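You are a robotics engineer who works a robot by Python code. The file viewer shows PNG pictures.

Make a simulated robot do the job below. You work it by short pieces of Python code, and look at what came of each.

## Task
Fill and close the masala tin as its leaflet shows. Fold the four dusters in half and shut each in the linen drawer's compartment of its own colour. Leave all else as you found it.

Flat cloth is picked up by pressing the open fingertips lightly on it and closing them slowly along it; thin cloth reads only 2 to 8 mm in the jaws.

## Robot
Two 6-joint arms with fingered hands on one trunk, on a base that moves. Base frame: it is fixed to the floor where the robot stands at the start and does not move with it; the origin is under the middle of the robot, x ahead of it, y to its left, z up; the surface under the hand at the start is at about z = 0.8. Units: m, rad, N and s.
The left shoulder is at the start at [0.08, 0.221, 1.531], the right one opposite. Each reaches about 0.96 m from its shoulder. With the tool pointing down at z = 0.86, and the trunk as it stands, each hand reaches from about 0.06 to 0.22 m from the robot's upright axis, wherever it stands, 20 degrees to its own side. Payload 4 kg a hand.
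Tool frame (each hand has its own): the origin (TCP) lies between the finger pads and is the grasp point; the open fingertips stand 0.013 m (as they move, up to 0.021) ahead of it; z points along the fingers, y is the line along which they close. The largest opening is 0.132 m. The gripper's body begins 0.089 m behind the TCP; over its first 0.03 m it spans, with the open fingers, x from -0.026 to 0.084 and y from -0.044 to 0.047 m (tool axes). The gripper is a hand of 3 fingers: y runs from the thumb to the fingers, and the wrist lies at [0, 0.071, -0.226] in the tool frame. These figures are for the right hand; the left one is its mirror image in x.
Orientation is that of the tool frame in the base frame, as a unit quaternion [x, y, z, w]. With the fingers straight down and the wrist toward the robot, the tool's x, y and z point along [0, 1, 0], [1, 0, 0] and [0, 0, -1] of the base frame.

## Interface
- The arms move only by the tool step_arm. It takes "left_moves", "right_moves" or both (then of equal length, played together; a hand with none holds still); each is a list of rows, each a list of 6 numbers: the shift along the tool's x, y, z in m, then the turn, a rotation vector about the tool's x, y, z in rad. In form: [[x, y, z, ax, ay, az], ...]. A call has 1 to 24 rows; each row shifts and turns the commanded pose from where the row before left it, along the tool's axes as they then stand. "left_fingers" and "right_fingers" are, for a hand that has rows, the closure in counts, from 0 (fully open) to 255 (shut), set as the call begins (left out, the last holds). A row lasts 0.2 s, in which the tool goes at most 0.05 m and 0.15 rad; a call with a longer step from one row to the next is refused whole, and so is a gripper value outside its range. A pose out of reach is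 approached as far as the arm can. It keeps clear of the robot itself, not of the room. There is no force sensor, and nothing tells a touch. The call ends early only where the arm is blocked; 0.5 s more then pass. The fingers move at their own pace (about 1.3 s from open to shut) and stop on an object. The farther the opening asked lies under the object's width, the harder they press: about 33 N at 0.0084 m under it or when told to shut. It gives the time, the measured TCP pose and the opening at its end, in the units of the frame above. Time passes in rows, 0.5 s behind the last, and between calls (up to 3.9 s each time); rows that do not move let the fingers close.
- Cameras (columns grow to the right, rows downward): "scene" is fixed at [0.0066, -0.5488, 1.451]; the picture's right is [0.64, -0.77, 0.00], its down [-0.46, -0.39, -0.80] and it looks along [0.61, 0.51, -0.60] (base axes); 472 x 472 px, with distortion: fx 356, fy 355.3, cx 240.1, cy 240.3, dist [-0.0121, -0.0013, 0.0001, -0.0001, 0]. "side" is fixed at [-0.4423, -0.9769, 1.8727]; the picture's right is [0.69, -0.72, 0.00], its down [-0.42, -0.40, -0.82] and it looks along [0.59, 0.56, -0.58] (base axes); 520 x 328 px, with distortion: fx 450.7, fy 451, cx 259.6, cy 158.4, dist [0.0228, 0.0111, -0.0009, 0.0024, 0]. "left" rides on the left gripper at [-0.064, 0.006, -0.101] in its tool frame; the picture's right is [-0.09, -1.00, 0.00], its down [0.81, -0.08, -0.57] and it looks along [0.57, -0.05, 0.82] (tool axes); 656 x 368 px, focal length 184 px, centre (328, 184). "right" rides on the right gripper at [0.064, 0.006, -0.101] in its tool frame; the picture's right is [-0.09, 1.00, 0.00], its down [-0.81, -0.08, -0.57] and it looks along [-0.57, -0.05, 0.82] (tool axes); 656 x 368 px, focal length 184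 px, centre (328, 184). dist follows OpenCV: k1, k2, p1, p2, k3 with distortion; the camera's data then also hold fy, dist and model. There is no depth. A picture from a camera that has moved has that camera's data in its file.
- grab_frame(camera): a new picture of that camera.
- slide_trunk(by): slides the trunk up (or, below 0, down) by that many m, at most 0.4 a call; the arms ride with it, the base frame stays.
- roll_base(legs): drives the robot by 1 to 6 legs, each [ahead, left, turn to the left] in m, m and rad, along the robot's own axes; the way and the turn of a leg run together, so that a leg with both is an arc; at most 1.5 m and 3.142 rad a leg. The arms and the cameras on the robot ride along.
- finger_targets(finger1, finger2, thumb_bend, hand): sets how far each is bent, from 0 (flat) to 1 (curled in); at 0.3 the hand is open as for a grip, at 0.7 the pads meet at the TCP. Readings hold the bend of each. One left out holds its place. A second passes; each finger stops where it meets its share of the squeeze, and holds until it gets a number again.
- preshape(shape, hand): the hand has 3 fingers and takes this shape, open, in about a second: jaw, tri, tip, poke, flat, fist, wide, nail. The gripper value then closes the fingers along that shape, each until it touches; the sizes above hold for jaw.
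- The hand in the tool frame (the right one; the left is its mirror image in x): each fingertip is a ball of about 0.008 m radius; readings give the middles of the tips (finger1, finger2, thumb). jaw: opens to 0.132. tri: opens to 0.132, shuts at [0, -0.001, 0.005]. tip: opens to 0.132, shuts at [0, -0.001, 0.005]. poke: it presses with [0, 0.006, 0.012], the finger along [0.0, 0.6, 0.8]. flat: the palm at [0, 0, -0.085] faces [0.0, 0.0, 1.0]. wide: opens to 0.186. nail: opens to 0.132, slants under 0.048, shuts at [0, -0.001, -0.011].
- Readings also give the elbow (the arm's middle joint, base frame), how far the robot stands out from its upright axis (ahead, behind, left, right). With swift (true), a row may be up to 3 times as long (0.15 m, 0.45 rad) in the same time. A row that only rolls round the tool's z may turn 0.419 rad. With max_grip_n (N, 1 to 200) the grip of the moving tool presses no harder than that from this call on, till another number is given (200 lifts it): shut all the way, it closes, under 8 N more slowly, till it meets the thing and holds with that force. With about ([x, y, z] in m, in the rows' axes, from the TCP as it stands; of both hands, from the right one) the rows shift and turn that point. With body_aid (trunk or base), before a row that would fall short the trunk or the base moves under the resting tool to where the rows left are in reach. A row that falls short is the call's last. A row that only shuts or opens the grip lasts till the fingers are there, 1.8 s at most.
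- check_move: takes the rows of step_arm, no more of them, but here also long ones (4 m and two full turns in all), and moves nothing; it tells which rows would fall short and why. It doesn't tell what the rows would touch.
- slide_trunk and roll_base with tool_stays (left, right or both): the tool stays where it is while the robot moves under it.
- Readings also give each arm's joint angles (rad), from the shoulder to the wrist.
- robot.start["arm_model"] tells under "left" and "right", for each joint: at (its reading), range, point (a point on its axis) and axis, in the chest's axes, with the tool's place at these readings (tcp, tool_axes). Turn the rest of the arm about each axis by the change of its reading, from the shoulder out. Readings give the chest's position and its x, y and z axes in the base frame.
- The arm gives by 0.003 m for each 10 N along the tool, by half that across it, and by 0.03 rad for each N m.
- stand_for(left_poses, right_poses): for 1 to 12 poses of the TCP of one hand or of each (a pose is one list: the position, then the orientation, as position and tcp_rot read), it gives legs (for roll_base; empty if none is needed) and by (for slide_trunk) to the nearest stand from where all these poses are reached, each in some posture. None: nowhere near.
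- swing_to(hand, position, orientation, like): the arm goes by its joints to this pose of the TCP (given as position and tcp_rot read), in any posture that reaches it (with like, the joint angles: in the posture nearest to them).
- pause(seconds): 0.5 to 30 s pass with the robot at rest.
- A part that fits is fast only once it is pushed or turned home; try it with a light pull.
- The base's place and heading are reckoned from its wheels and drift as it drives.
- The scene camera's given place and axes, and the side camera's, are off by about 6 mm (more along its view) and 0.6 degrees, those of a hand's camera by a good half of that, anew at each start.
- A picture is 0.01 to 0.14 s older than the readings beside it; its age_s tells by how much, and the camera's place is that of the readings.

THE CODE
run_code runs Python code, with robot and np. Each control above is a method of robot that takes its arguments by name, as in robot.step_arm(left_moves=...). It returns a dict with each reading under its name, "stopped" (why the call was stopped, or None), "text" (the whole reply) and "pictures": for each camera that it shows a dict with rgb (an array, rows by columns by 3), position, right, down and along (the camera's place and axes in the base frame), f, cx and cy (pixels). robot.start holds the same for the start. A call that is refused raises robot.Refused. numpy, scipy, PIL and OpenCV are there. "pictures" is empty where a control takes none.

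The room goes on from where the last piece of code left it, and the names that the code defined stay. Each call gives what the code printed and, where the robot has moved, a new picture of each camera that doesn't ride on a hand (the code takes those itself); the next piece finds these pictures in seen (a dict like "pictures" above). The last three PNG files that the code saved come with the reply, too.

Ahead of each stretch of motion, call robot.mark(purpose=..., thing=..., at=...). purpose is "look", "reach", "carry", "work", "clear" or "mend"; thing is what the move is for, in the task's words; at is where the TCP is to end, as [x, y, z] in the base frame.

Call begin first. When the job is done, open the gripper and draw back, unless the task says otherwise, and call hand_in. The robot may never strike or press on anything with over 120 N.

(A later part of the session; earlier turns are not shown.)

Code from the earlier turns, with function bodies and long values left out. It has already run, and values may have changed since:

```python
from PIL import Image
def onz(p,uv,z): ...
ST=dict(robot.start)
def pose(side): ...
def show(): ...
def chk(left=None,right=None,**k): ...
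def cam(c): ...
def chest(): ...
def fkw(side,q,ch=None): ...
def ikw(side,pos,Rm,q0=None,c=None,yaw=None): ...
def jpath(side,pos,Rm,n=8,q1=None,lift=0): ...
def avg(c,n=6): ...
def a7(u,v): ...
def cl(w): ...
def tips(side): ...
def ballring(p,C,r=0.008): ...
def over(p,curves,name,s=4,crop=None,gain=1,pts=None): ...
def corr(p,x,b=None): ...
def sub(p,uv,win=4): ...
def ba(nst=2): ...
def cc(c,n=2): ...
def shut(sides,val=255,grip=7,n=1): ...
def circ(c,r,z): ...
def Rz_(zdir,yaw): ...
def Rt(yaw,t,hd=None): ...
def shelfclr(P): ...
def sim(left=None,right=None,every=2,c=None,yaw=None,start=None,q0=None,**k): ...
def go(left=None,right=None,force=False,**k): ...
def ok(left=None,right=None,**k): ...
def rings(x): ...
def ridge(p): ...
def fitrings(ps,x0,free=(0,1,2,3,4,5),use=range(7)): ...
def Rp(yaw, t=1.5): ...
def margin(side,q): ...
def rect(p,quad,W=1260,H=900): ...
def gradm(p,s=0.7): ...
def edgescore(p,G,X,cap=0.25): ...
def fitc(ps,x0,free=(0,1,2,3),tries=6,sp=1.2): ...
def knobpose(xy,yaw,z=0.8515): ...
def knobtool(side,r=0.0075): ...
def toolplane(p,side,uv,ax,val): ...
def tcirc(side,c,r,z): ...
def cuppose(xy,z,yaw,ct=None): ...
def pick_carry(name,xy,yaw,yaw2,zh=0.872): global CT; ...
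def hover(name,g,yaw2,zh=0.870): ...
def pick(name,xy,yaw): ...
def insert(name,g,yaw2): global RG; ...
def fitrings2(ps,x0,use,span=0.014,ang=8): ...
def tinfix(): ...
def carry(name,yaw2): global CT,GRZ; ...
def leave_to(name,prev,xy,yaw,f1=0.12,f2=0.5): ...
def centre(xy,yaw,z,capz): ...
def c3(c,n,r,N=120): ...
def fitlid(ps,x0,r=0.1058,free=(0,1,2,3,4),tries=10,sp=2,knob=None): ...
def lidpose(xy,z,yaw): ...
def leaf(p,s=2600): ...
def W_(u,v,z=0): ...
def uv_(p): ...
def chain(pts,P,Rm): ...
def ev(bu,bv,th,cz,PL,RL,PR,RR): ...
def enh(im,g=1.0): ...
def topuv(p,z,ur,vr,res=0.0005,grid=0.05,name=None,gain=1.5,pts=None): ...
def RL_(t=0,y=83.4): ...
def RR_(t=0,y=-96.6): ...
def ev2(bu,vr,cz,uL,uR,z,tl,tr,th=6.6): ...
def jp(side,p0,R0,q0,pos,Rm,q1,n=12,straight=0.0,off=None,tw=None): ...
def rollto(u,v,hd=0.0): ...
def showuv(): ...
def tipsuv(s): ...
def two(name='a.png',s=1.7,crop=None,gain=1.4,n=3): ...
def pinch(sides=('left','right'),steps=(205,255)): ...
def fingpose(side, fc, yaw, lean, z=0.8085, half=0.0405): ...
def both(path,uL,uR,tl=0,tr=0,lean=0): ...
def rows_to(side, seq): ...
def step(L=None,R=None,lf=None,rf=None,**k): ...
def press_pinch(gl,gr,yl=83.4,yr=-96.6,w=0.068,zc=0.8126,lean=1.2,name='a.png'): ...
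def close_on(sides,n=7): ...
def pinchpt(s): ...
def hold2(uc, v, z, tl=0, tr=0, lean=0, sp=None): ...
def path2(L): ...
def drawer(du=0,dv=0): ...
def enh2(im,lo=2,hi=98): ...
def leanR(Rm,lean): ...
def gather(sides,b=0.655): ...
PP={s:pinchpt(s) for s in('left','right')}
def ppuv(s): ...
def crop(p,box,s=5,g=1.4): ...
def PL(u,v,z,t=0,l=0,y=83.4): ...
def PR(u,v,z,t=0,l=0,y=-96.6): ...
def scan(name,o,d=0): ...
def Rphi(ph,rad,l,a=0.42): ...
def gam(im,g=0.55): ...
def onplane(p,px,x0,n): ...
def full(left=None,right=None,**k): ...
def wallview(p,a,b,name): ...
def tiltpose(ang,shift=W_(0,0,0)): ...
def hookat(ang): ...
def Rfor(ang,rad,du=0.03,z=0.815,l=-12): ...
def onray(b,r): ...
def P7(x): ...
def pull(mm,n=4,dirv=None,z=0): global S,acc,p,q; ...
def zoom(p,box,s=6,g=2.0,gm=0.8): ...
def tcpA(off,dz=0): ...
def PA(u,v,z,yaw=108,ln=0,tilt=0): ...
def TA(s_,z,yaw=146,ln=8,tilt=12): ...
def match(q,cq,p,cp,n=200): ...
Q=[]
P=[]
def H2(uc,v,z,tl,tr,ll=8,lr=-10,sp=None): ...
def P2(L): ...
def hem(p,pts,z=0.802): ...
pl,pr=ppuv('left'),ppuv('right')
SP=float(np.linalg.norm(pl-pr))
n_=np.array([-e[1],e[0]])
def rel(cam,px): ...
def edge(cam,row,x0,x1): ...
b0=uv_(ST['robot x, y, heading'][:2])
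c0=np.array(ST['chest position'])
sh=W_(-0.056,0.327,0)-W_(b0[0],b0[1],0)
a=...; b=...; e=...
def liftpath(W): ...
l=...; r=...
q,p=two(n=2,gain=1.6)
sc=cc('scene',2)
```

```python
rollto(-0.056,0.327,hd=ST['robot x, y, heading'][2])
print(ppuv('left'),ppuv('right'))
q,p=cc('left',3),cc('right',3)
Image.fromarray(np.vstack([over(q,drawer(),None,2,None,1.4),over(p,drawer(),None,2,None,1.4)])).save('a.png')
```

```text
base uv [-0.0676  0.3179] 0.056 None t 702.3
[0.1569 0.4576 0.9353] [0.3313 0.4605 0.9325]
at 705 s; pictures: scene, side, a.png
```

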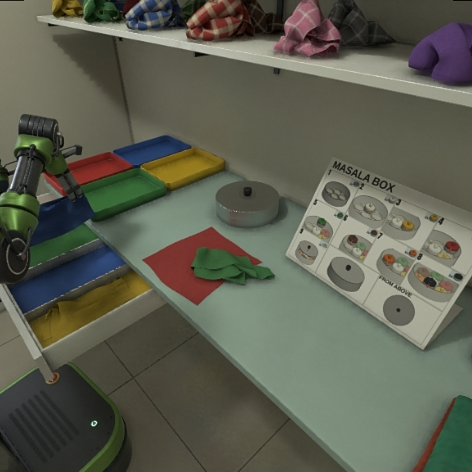

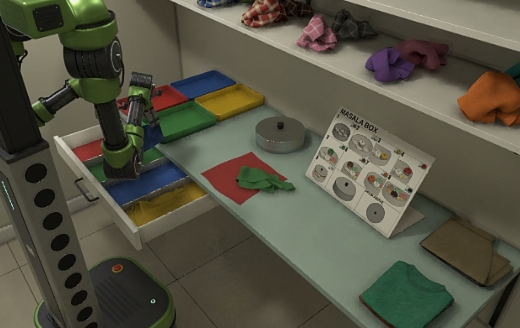

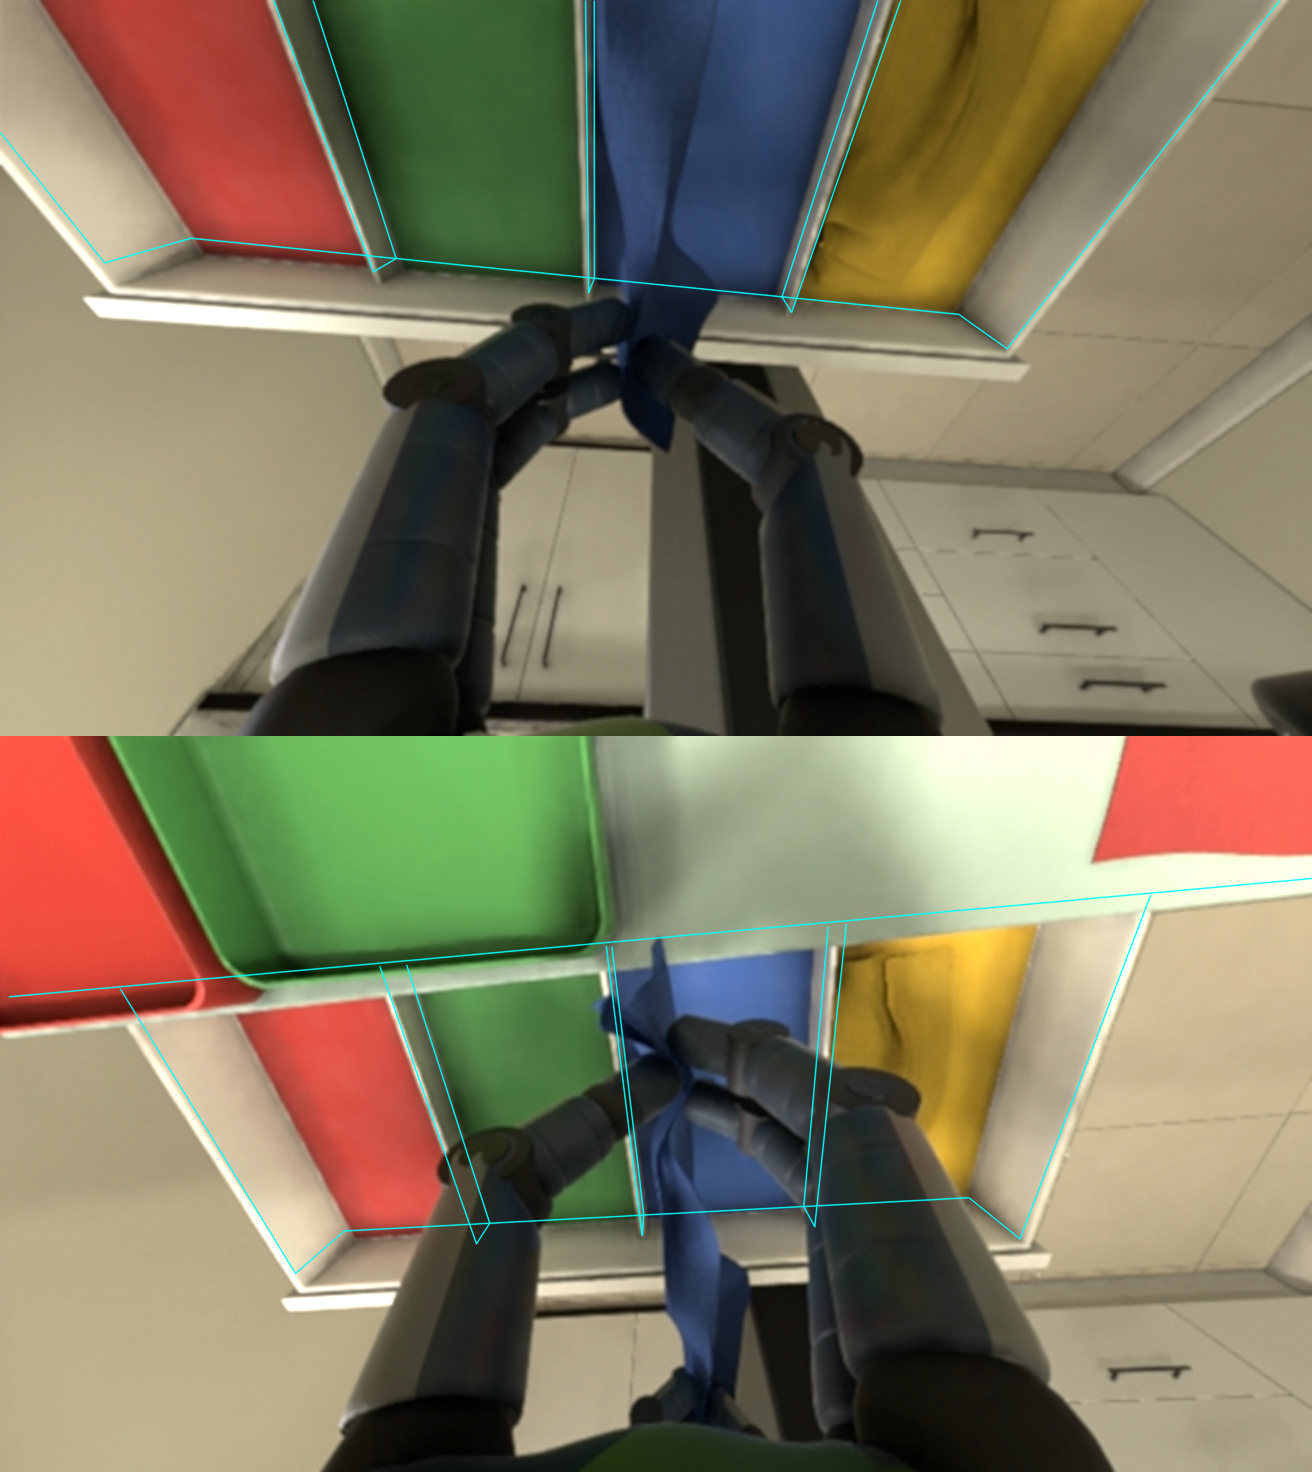

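```python
def o(cam,px,z,off=0): return uv_(onz(cam,np.array([px[0],px[1]-off])/2.,z)).round(4)
print('Lwall',o(q,(113,288),0.758),o(p,(304,1288),0.758,736),o(p,(136,1022),0.758,736))
print('Rwall',o(q,(1006,349),0.758),o(q,(1277,0),0.758),o(p,(1019,1240),0.758,736),o(p,(1143,912),0.758,736))
print('d3',o(q,(381,281),0.727),o(q,(275,0),0.727),o(p,(390,997),0.727,736))
print('d2',o(q,(588,293),0.727),o(q,(579,0),0.727),o(p,(641,1236),0.727,736),o(p,(604,972),0.727,736))
print('d1',o(q,(792,310),0.727),o(q,(895,0),0.727),o(p,(834,947),0.727,736))
print('floor front',o(q,(205,253),0.691),o(q,(400,268),0.691),o(q,(575,283),0.691),o(q,(958,314),0.691))
print('table edge',[o(p,x,0.8,736) for x in[(0,1037),(400,995),(800,950),(1300,897)]])
print(ST['robot x, y, heading'],ST['chest position'])
```

```text
Lwall [0.058  0.8916 0.758 ] [0.0581 0.8821 0.758 ] [0.3491 0.8855 0.758 ]
Rwall [0.0797 0.1362 0.758 ] [0.301  0.1377 0.758 ] [0.0784 0.1363 0.758 ] [0.3645 0.1369 0.758 ]
d3 [0.072  0.6926 0.727 ] [0.2518 0.6958 0.727 ] [0.3498 0.6969 0.727 ]
d2 [0.0798 0.5087 0.727 ] [0.2696 0.5124 0.727 ] [0.0789 0.5094 0.727 ] [0.3549 0.5128 0.727 ]
d1 [0.0826 0.3212 0.727 ] [0.2879 0.3247 0.727 ] [0.3586 0.3289 0.727 ]
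floor front [0.0658 0.8797 0.691 ] [0.0699 0.697  0.691 ] [0.0722 0.5275 0.691 ] [0.0795 0.1346 0.691 ]
table edge [array([0.3495, 0.9273, 0.8   ]), array([0.3544, 0.636 , 0.8   ]), array([0.3605, 0.38  , 0.8   ]), array([0.3655, 0.101 , 0.8   ])]
[-0.0306, 0.3236, 0.056] [-0.028, 0.3227, 1.4069]
at 705 s; pictures: none, as the robot has not moved
```

```python
def lay(W,hd=1.0):
    return liftpath([(uc,v,z,hd,tl,tr,hd) for uc,v,z,tl,tr in W])
l0,r0=lay([(0.228,0.50,0.92,0,15),(0.217,0.548,0.88,0,17),(0.217,0.565,0.83,0,18),(0.218,0.558,0.797,0,18)])
l1,r1=lay([(0.219,0.50,0.772,0,18),(0.22,0.45,0.757,0,18),(0.22,0.42,0.75,0,18),(0.221,0.397,0.742,0,18),(0.221,0.382,0.726,0,18),(0.221,0.376,0.714,0,18)])
print(ok(l0,r0));print(ok(l0+l1,r0+r1));sim(l0+l1,r0+r1,every=4)
```

```text
left hand would fall short: row 4, 5 (row 4: the arm would meet the robot's body; short by 0.011 m and 0.0 rad; the last pose is in reach with the trunk moved by 0.15 m; 
left hand would fall short: row 4, 5 (row 4: the arm would meet the robot's body; short by 0.019 m and 0.0 rad; another posture of the arm reaches the last pose; with bod
l 0 [0.208 0.431 0.939] q [-0.3  -0.48  2.48  0.71 -1.82  1.96] e 0.000 wr [0.22 0.5  1.16] el [-0.1   0.58  1.06] shelf 0.494
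l 4 [0.191 0.529 0.864] q [ 0.27 -0.58  2.31  0.69 -1.96  1.34] e 0.000 wr [0.2  0.6  1.09] el [-0.13  0.49  1.07] shelf 0.548
l 8 [0.184 0.454 0.769] q [-0.19 -0.59  2.04  0.71 -1.45  1.52] e 0.000 wr [0.19 0.52 0.99] el [-0.14  0.57  1.08] shelf 0.589
l 12 [0.174 0.352 0.717] q [-0.76 -0.47  1.81  0.67 -1.01  1.92] e 0.000 wr [0.18 0.42 0.94] el [-0.07  0.63  1.06] shelf 0.615
r 0 [0.382 0.424 0.936] q [-0.71  0.02  2.02  0.29 -1.37  2.41] e 0.000 wr [0.32 0.36 1.16] el [0.09 0.14 1.03] shelf 0.380
r 4 [0.367 0.523 0.865] q [-0.94  0.12  1.68  0.11 -1.06  2.53] e 0.000 wr [0.29 0.46 1.08] el [0.11 0.17 1.04] shelf 0.452
r 8 [0.36  0.448 0.77 ] q [-0.85 -0.05  1.6   0.2  -0.82  2.37] e 0.000 wr [0.28 0.39 0.98] el [0.07 0.12 1.03] shelf 0.505
r 12 [0.35  0.345 0.718] q [-0.64 -0.24  1.62  0.43 -0.73  2.02] e 0.000 wr [0.27 0.28 0.93] el [0.02 0.07 1.03] shelf 0.537
arm-arm [0.14 0.14 0.14 0.14 0.14 0.13 0.13 0.13 0.13 0.13 0.13 0.13 0.13]
at 706 s; pictures: scene, side
```

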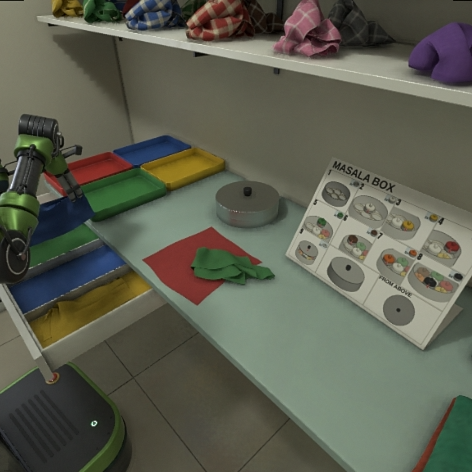

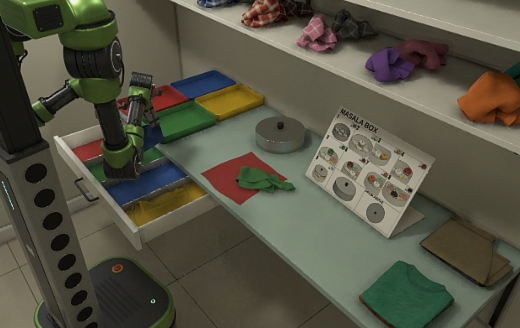

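```python
def lay(W,hd=1.0):
    e=np.array([np.cos(np.radians(hd)),np.sin(np.radians(hd))]);L=[];R=[]
    for uc,v,z,tl,tr,ll,lr in W:
        a=np.array([uc,v])-e*SP/2;b=np.array([uc,v])+e*SP/2
        L.append(PL(a[0],a[1],z,tl,ll,83.4+hd));R.append(PR(b[0],b[1],z,tr,lr,-96.6+hd))
    return L,R
for vm,ln_ in[(0.555,-8),(0.55,-8),(0.545,-6),(0.555,-12)]:
    l0,r0=lay([(0.228,0.495,0.915,0,15,ln_/3,ln_/2),(0.218,vm-0.015,0.875,0,17,ln_,ln_-3),(0.218,vm,0.83,0,18,ln_,ln_-3),(0.218,vm-0.005,0.797,0,18,ln_,ln_-3)])
    l1,r1=lay([(0.219,0.50,0.772,0,18,ln_,ln_-3),(0.22,0.45,0.757,0,18,ln_,ln_-3),(0.22,0.42,0.75,0,18,-6,-9),(0.221,0.397,0.742,0,18,-5,-7),(0.221,0.383,0.726,0,18,-4,-6),(0.221,0.377,0.714,0,18,-3,-5)])
    print(vm,ln_,ok(l0,r0,v=0.02),'|',ok(l0+l1,r0+r1))
```

```text
0.555 -8 every row is in reach | every row is in reach
0.55 -8 every row is in reach | every row is in reach
0.545 -6 every row is in reach | every row is in reach
0.555 -12 every row is in reach | every row is in reach
at 706 s; pictures: scene, side
```

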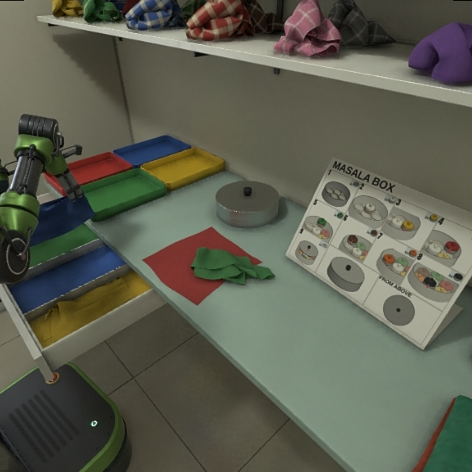

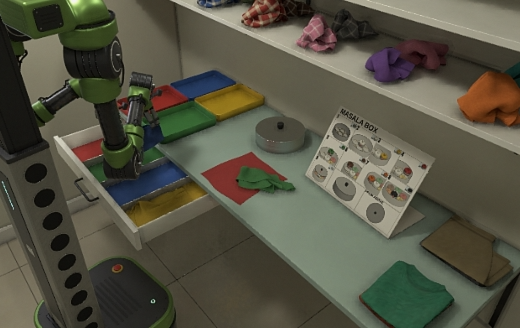

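```python
go(l0,r0,v=0.02)
q,p=two(n=1,gain=1.6)
sc=cc('scene',2);s=cc('side',2);Image.fromarray(np.hstack([zoom(sc,(0,170,130,330),5,1.9),zoom(s,(70,80,200,240),5,1.7)])).save('b.png')
print(ppuv('left'),ppuv('right'))
```

```text
left 11 rows; at [0.1916 0.5256 0.7985] err mm [ 0.5  1.4 -0.6] deg 0.3 w 0.006
right 11 rows; at [0.3663 0.5179 0.8012] err mm [-0.7  0.8 -1.1] deg 0.4 w 0.0036
[0.1298 0.5503 0.7964] [0.3055 0.5528 0.7967]
at 713 s; pictures: scene, side, a.png, b.png
```

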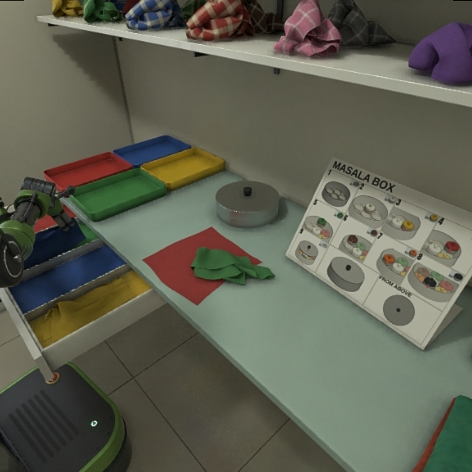

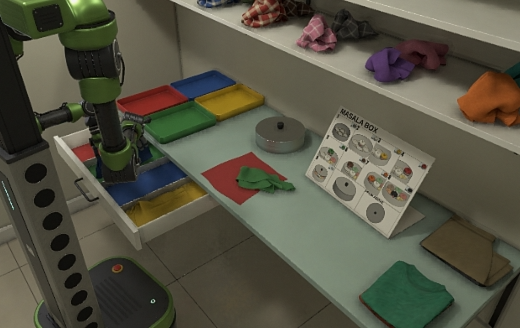

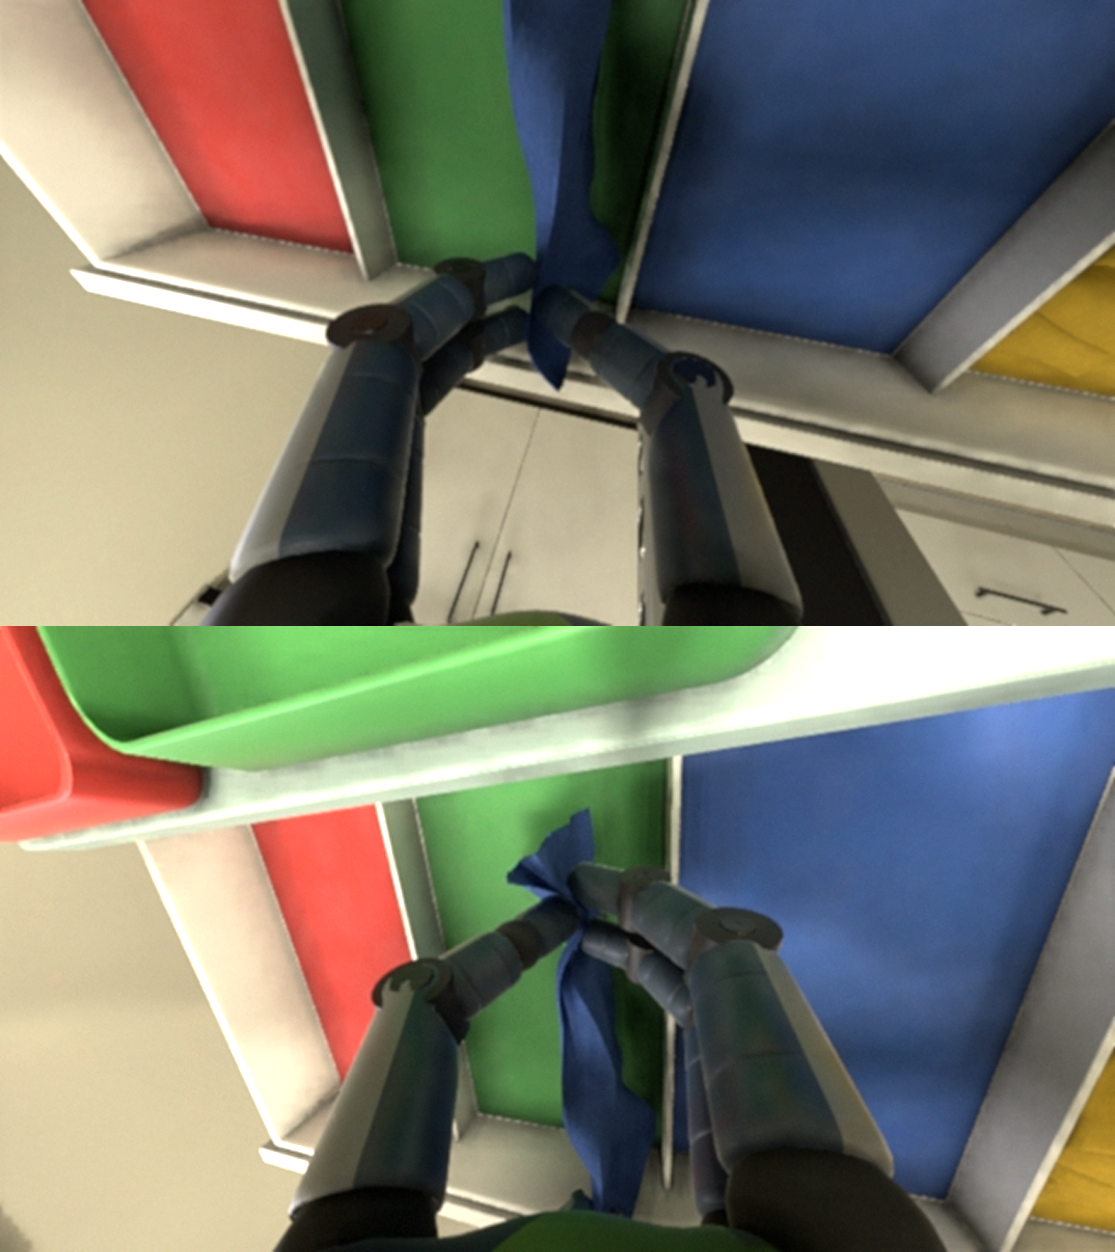

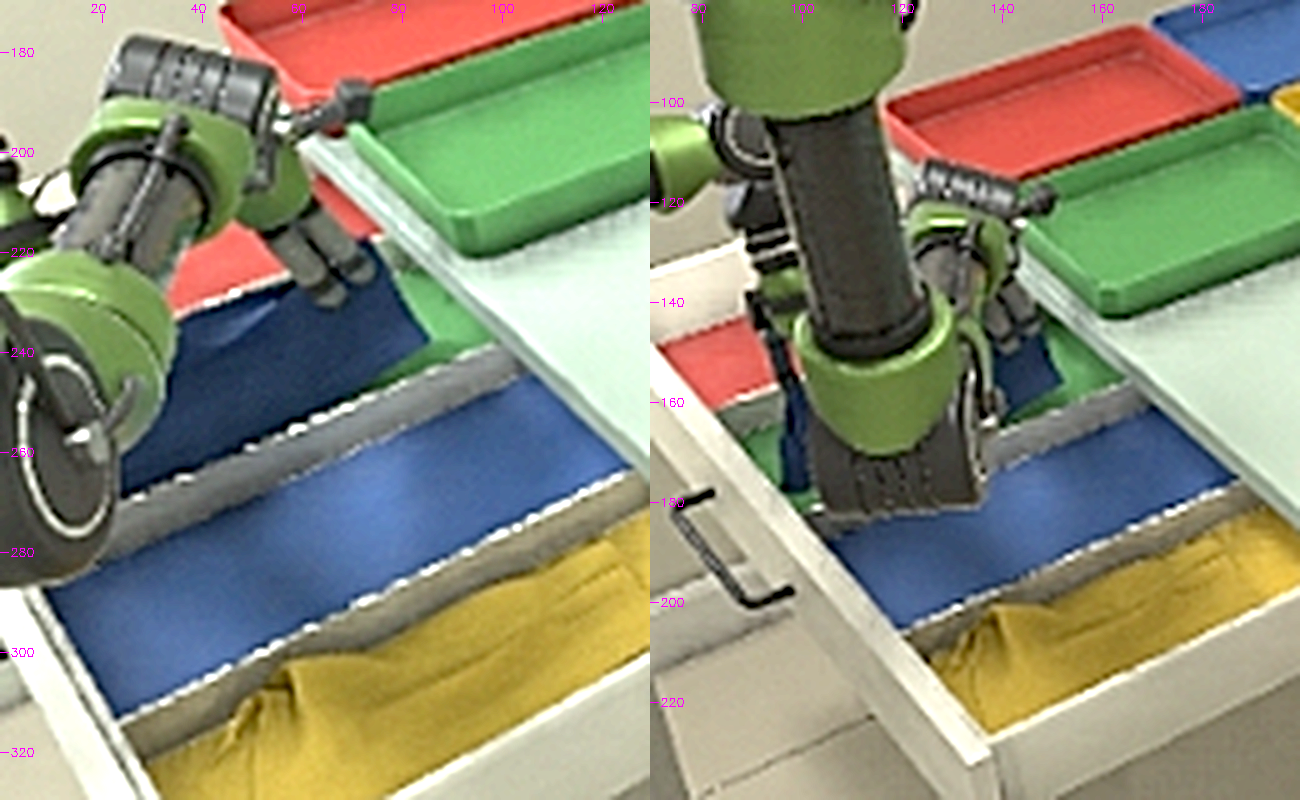

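```python
l1,r1=lay([(0.222,0.50,0.772,0,18,-12,-15),(0.223,0.45,0.757,0,18,-11,-14),(0.224,0.42,0.75,0,19,-9,-12),(0.224,0.397,0.742,0,19,-7,-9),(0.224,0.383,0.726,0,19,-5,-7),(0.224,0.377,0.714,0,19,-4,-6)])
print(ok(l1,r1,v=0.018))
go(l1,r1,v=0.018)
q,p=two(n=2,gain=1.8)
sc=cc('scene',3);s=cc('side',3);Image.fromarray(np.hstack([zoom(sc,(0,200,130,360),5,1.9),zoom(s,(70,100,200,260),5,1.7)])).save('b.png')
print(ppuv('left'),ppuv('right'))
```

```text
every row is in reach
left 13 rows; at [0.1773 0.3525 0.7194] err mm [0.1 0.5 2.5] deg 0.3 w 0.0061
right 13 rows; at [0.3508 0.3457 0.7198] err mm [-2.3  0.3  1.3] deg 0.2 w 0.003
[0.1355 0.3763 0.7165] [0.31   0.3793 0.7159]
at 724 s; pictures: scene, side, a.png, b.png
```

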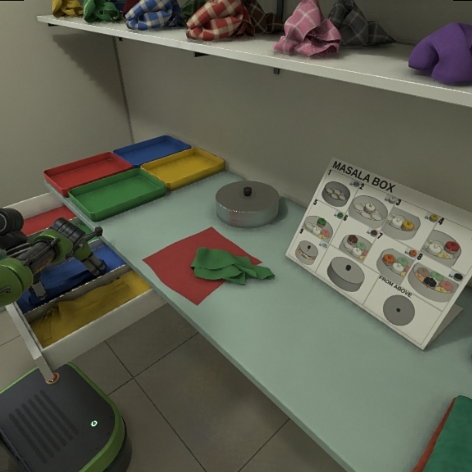

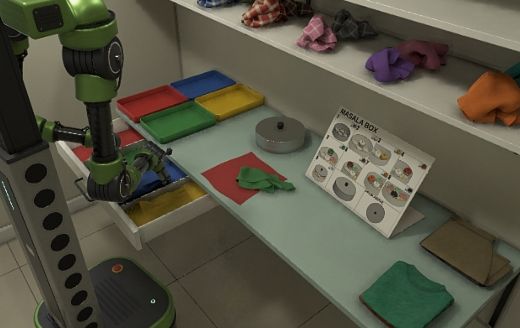

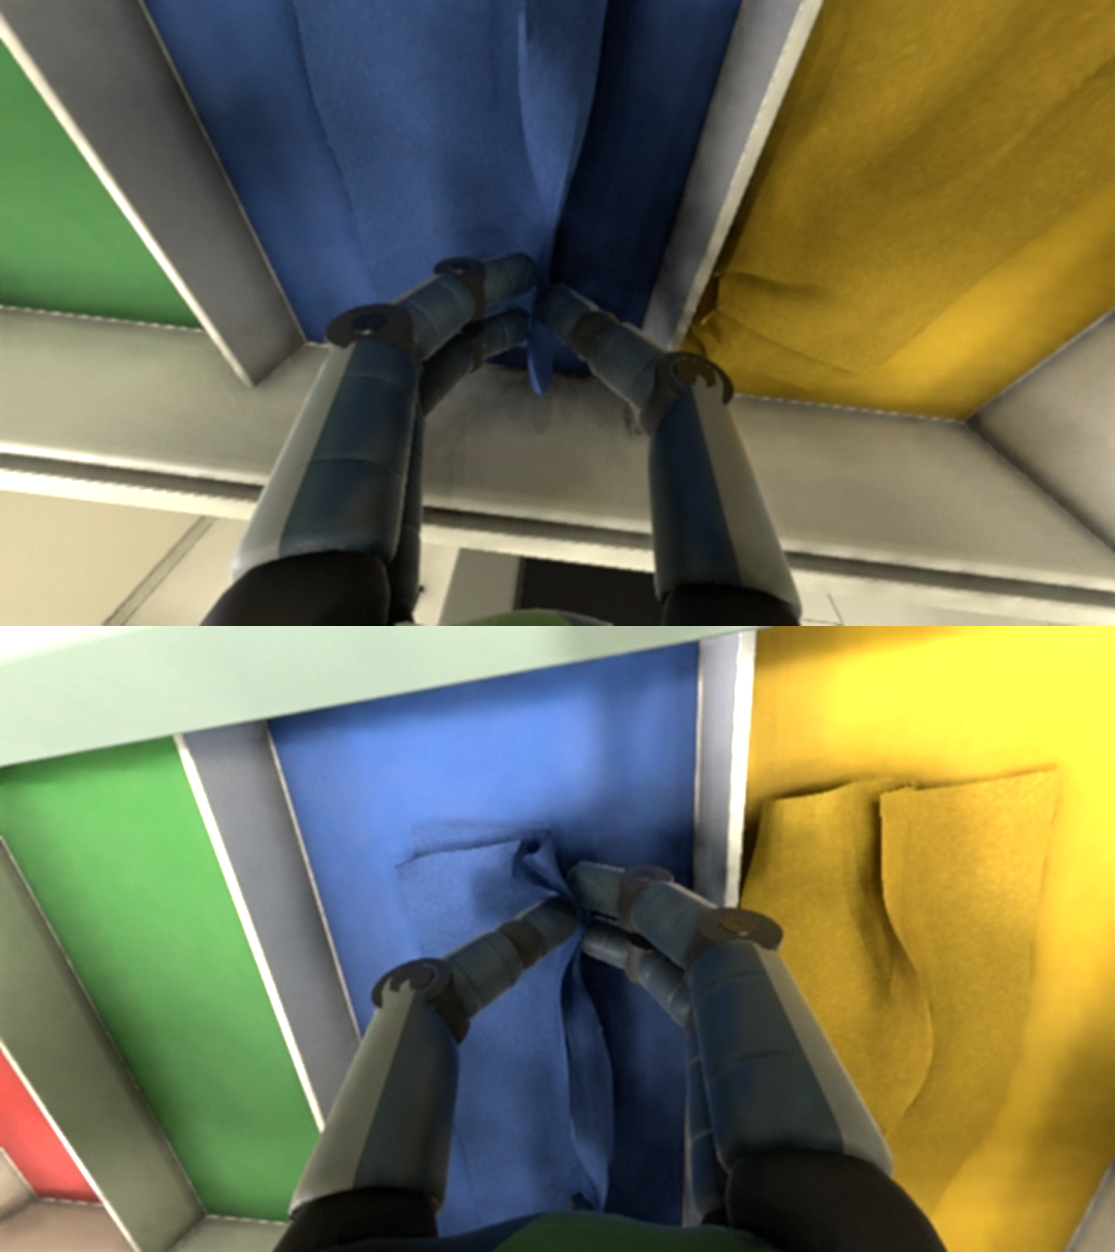

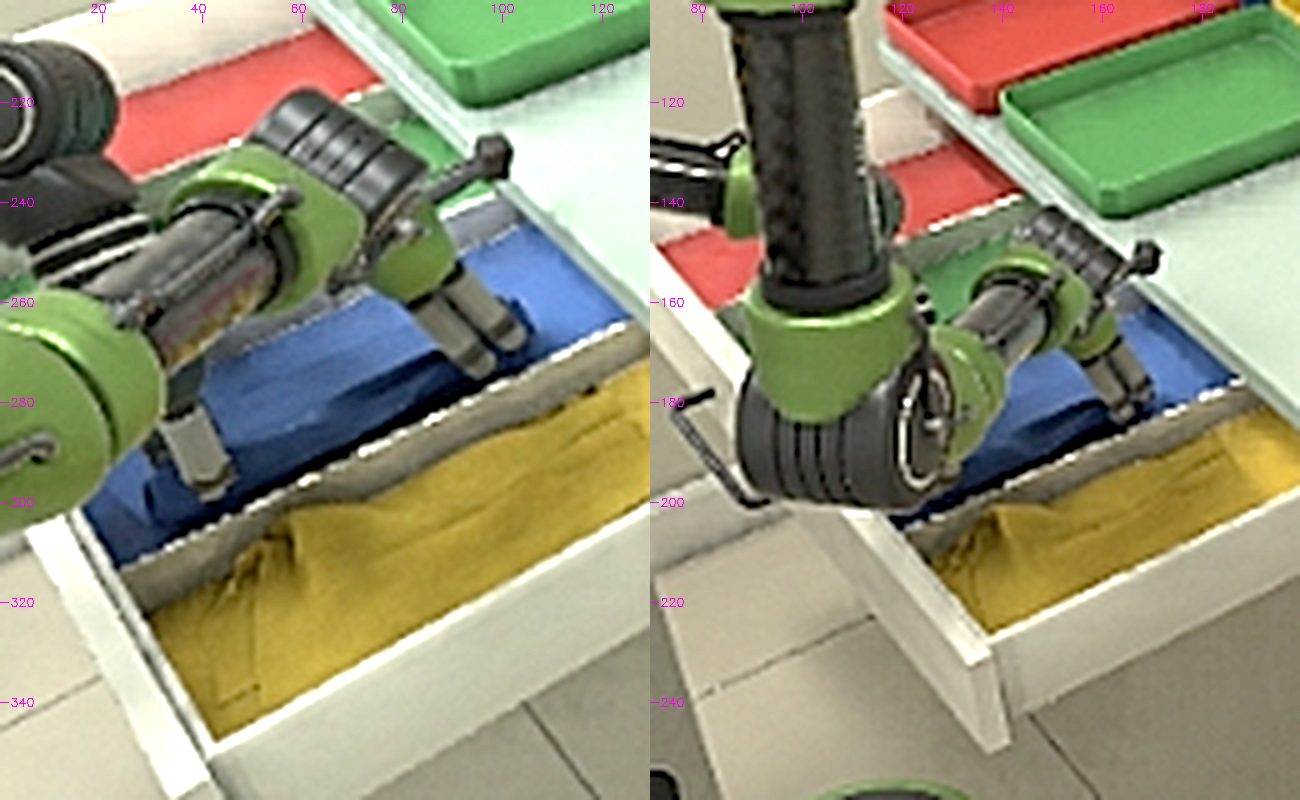

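```python
robot.mark(purpose='clear',thing='blue duster',at=[float(x) for x in W_(0.30,0.40,0.86)])
dz=[(0,0,-0.001),(0,0,0.0),(0,-0.001,0.006),(0,-0.003,0.016),(0,-0.006,0.030),(-0.001,-0.008,0.048),(-0.003,-0.008,0.07)]
pl,Rl=pose('left');pr,Rr=pose('right')
```

```text
at 724 s; pictures: none, as the robot has not moved
```

```python
def release(dz,w=0.021):
    D=np.diff(np.vstack([[0,0,0],dz]),axis=0);rows=[W_(*d) for d in D]
    return step(rows,rows,cl(w),cl(w))
release(dz)
l,r=lay([(0.225,0.39,0.83,0,17,-3,-5),(0.235,0.41,0.865,0,15,0,-3)])
print(ok(l,r));go(l,r,lf=cl(0.068),rf=cl(0.068),v=0.03)
q,p=two(n=4,gain=1.8)
a=topuv(q,0.697,(0.04,0.40),(0.12,0.54),res=0.0006,gain=2.2)
b=topuv(p,0.697,(0.04,0.40),(0.12,0.54),res=0.0006,gain=1.8)
Image.fromarray(np.hstack([a,b])).save('b.png')
sc=cc('scene',4);s=cc('side',4);Image.fromarray(np.hstack([zoom(sc,(0,220,160,360),5,1.9),zoom(s,(80,110,220,250),5,1.7)])).save('c.png')
```

```text
every row is in reach
left 5 rows; at [0.1899 0.3842 0.8683] err mm [-2.1  0.5  0.1] deg 0.4 w 0.0675
right 5 rows; at [0.3661 0.3773 0.8683] err mm [-2.   0.2 -1. ] deg 0.5 w 0.068
at 733 s; pictures: scene, side, a.png, b.png, c.png
```

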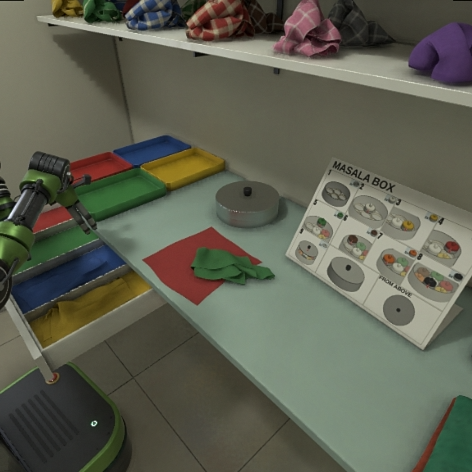

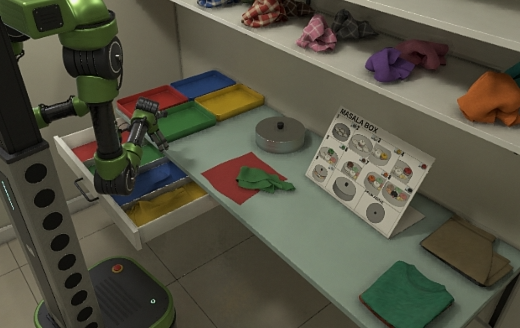

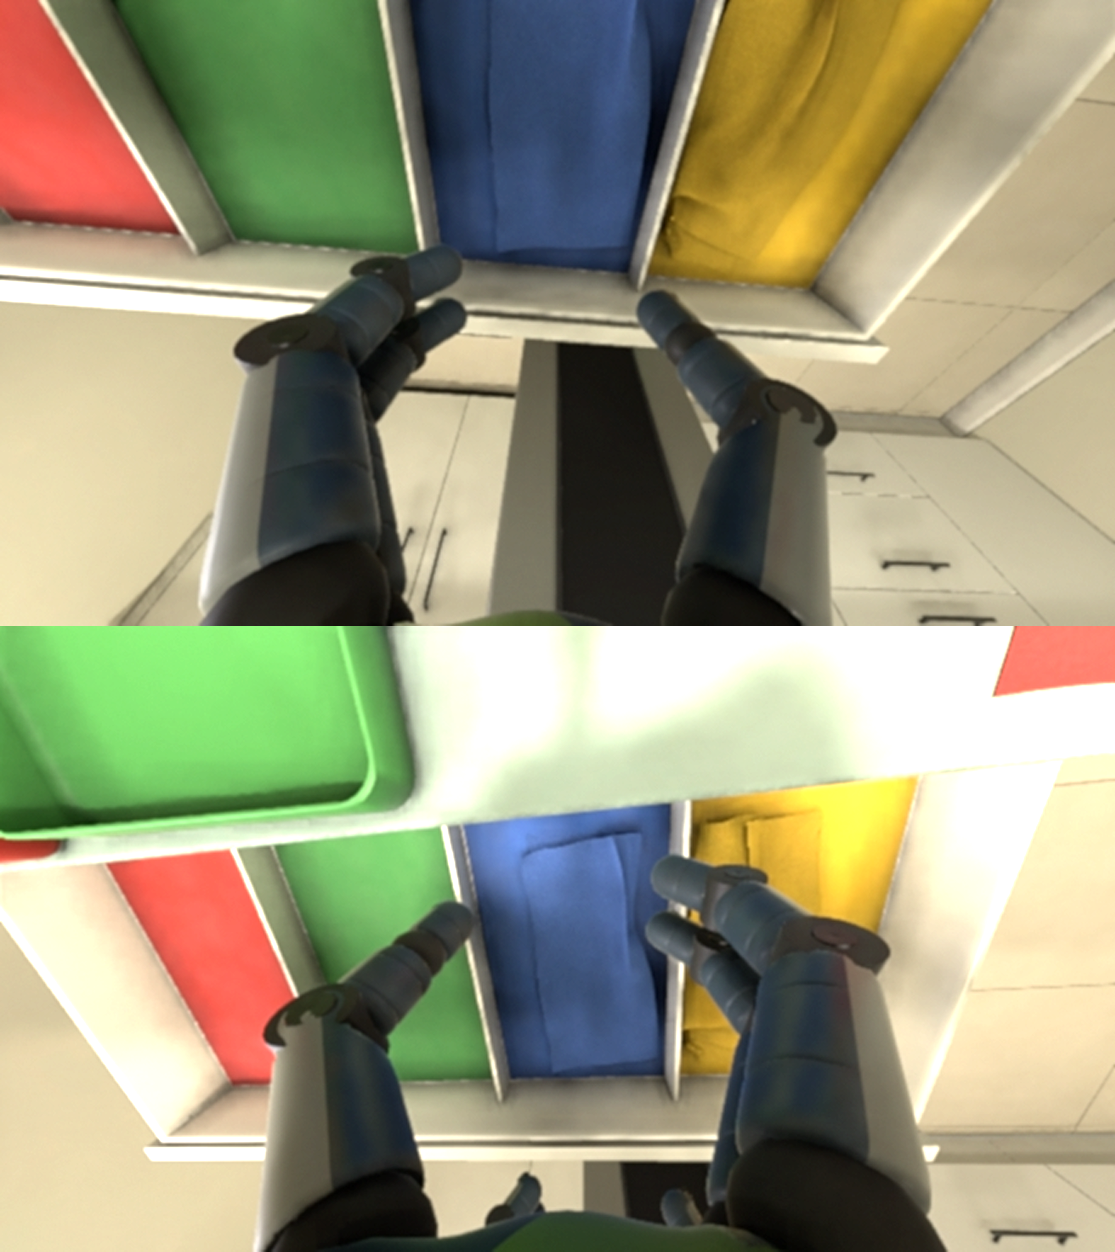

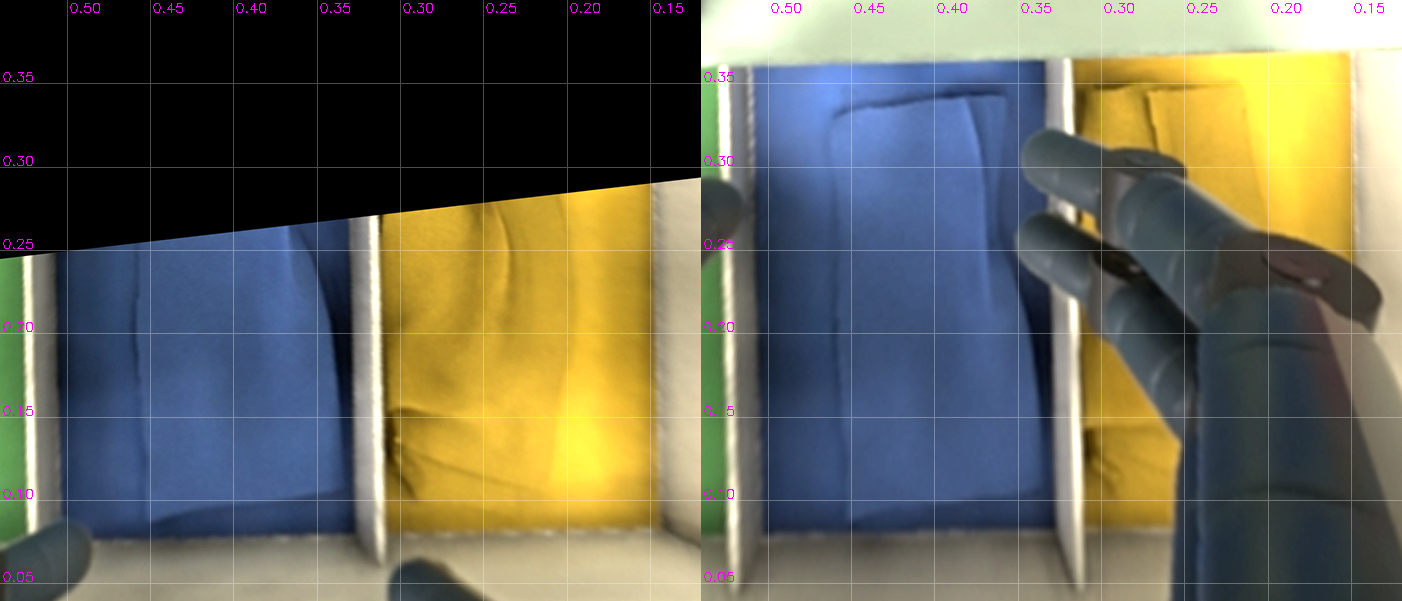

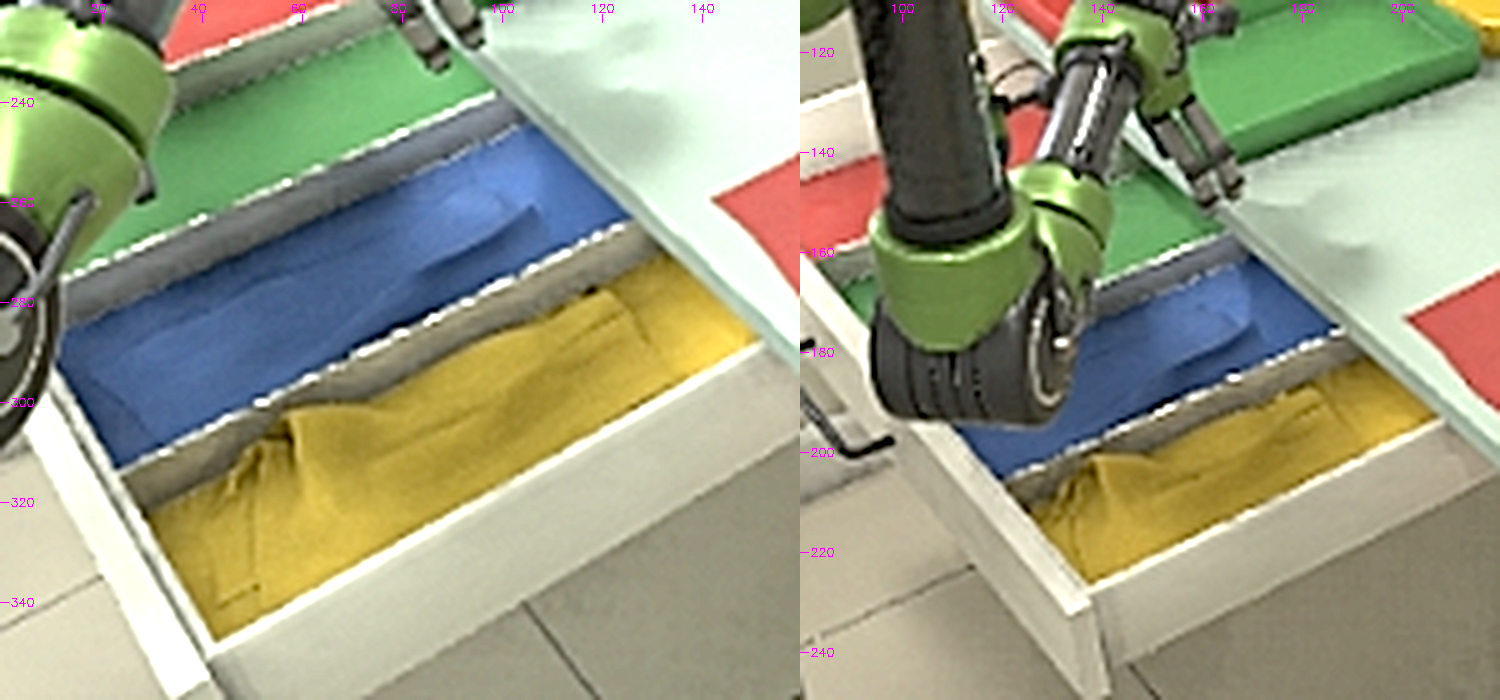

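```python
sc=cc('scene',8);s=cc('side',8)
Image.fromarray(np.vstack([zoom(sc,(170,230,290,305),11,1.9),zoom(s,(205,150,325,215),11,1.7)])).save('a.png')
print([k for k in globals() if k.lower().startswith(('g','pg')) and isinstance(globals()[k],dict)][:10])
print(Q[-1]['position'],P[-1]['position'] if isinstance(P[-1],dict) else None)
a=topuv(Q[-1],0.81,(0.38,0.68),(-0.15,0.25),res=0.0005,gain=1.6)
b=topuv(P[-1],0.81,(0.38,0.68),(-0.15,0.25),res=0.0005,gain=1.4)
Image.fromarray(np.hstack([a,b])).save('b.png')
```

```text
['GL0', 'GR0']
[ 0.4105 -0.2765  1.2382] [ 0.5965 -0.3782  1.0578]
at 733 s; pictures: a.png, b.png
```

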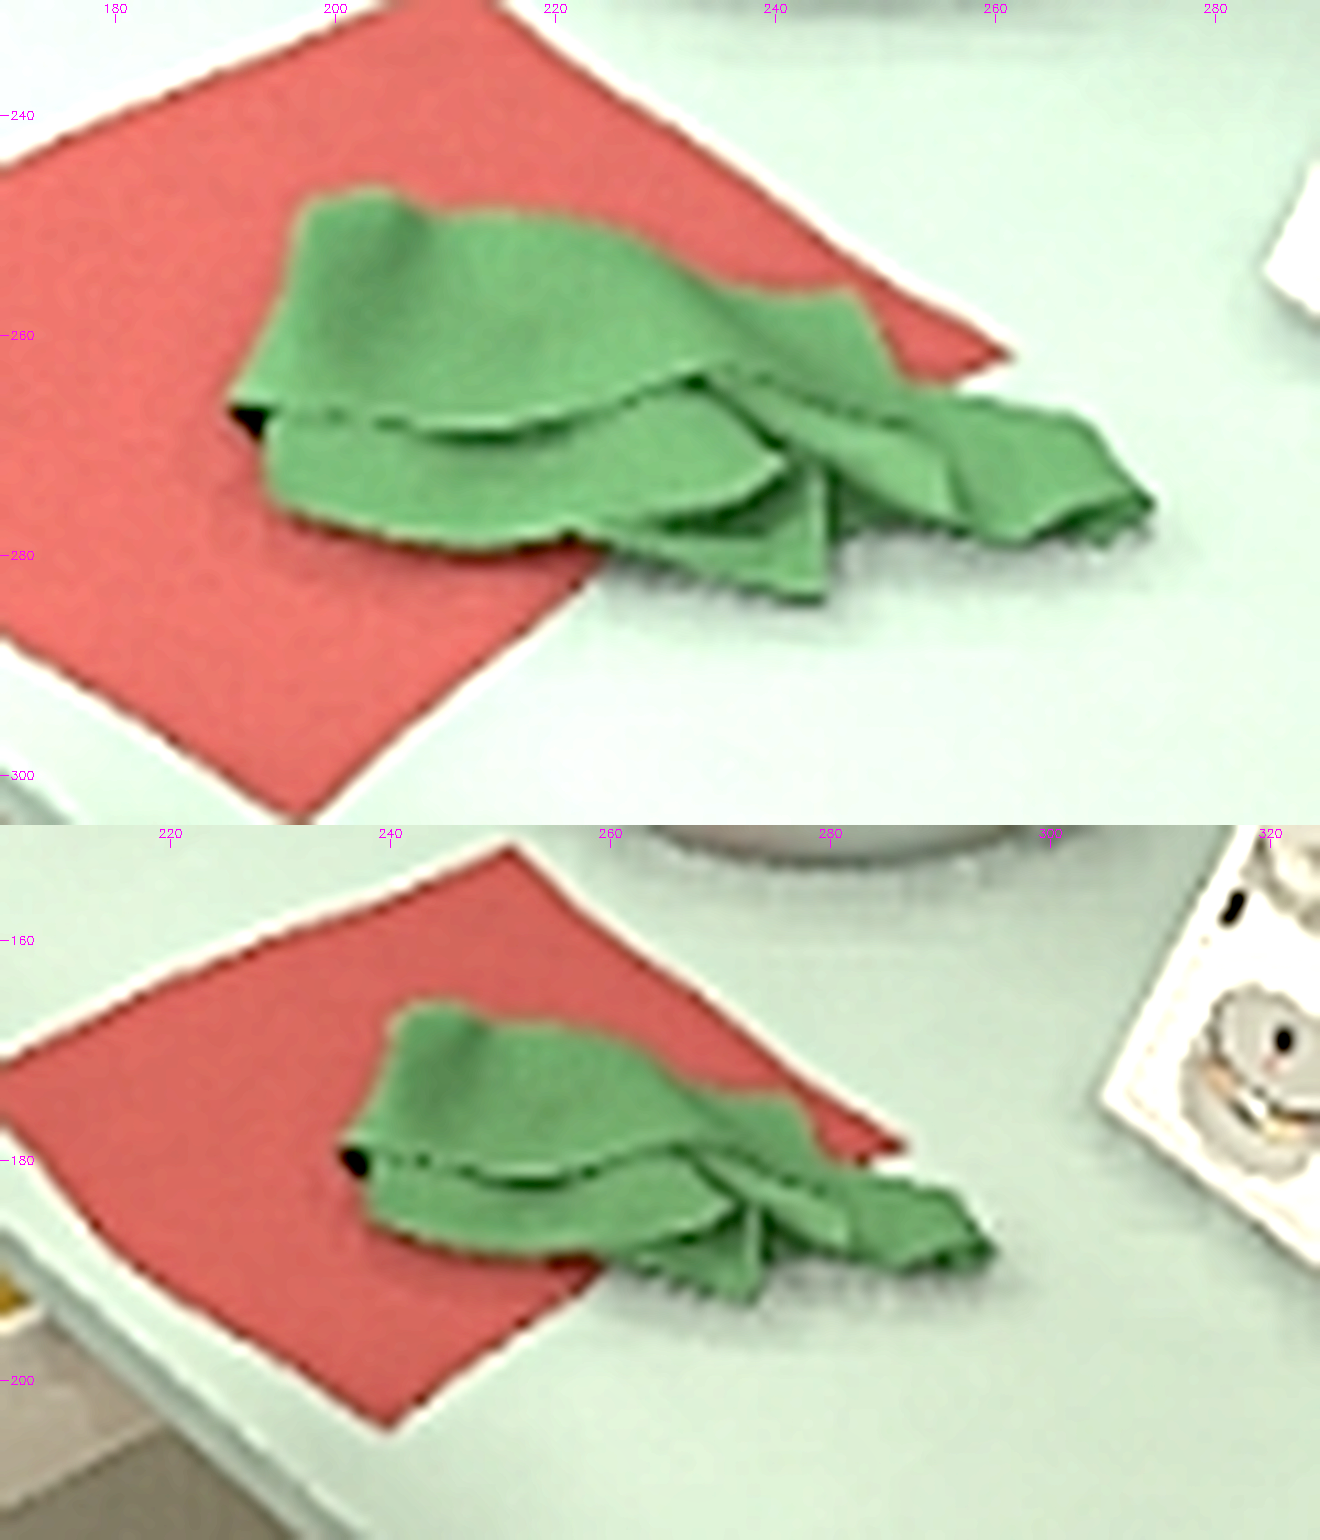

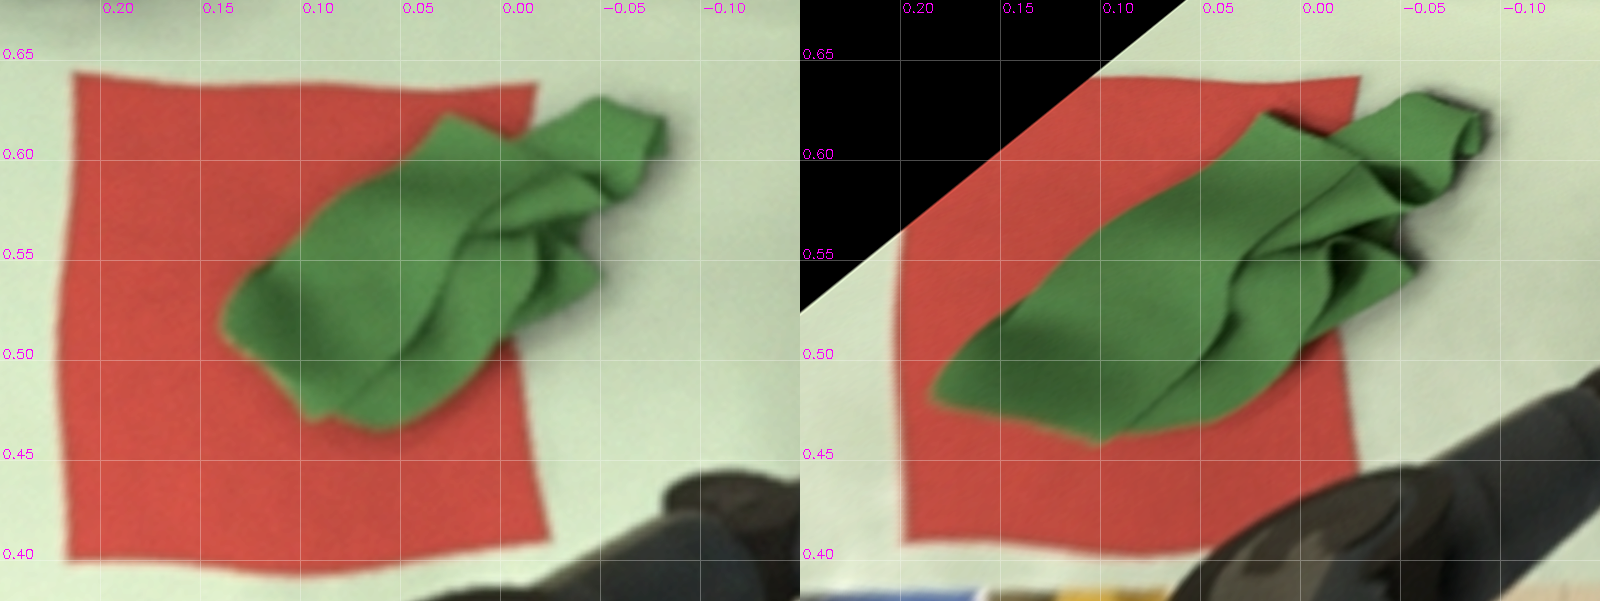

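```python
robot.mark(purpose='reach',thing='green duster',at=[float(x) for x in W_(0.54,-0.045,0.82)])
rollto(-0.048,-0.25,hd=ST['robot x, y, heading'][2])
showuv()
q,p=two(n=2,gain=1.4)
print([uv_(onz(p,np.array(x,float),0.8)) for x in[(328,100)]])
a=topuv(p,0.80,(0.25,0.60),(-0.40,0.25),res=0.0006,gain=1.3,name='b.png')
```

```text
base uv [-0.0464 -0.2405] 0.068 None t 736.0
left uv [ 0.1624 -0.1516  0.8672] yaw 85.4 z [ 0.01 -0.   -1.  ] w 0.0675 q [-0.59 -0.54  2.31  0.62 -1.44  2.03]
right uv [ 0.3388 -0.1375  0.8678] yaw -95.1 z [ 0.26  0.02 -0.96] w 0.068 q [-0.64 -0.19  2.02  0.37 -1.14  2.24]
[array([ 0.3839, -0.1332,  0.8   ])]
at 736 s; pictures: scene, side, a.png, b.png
```

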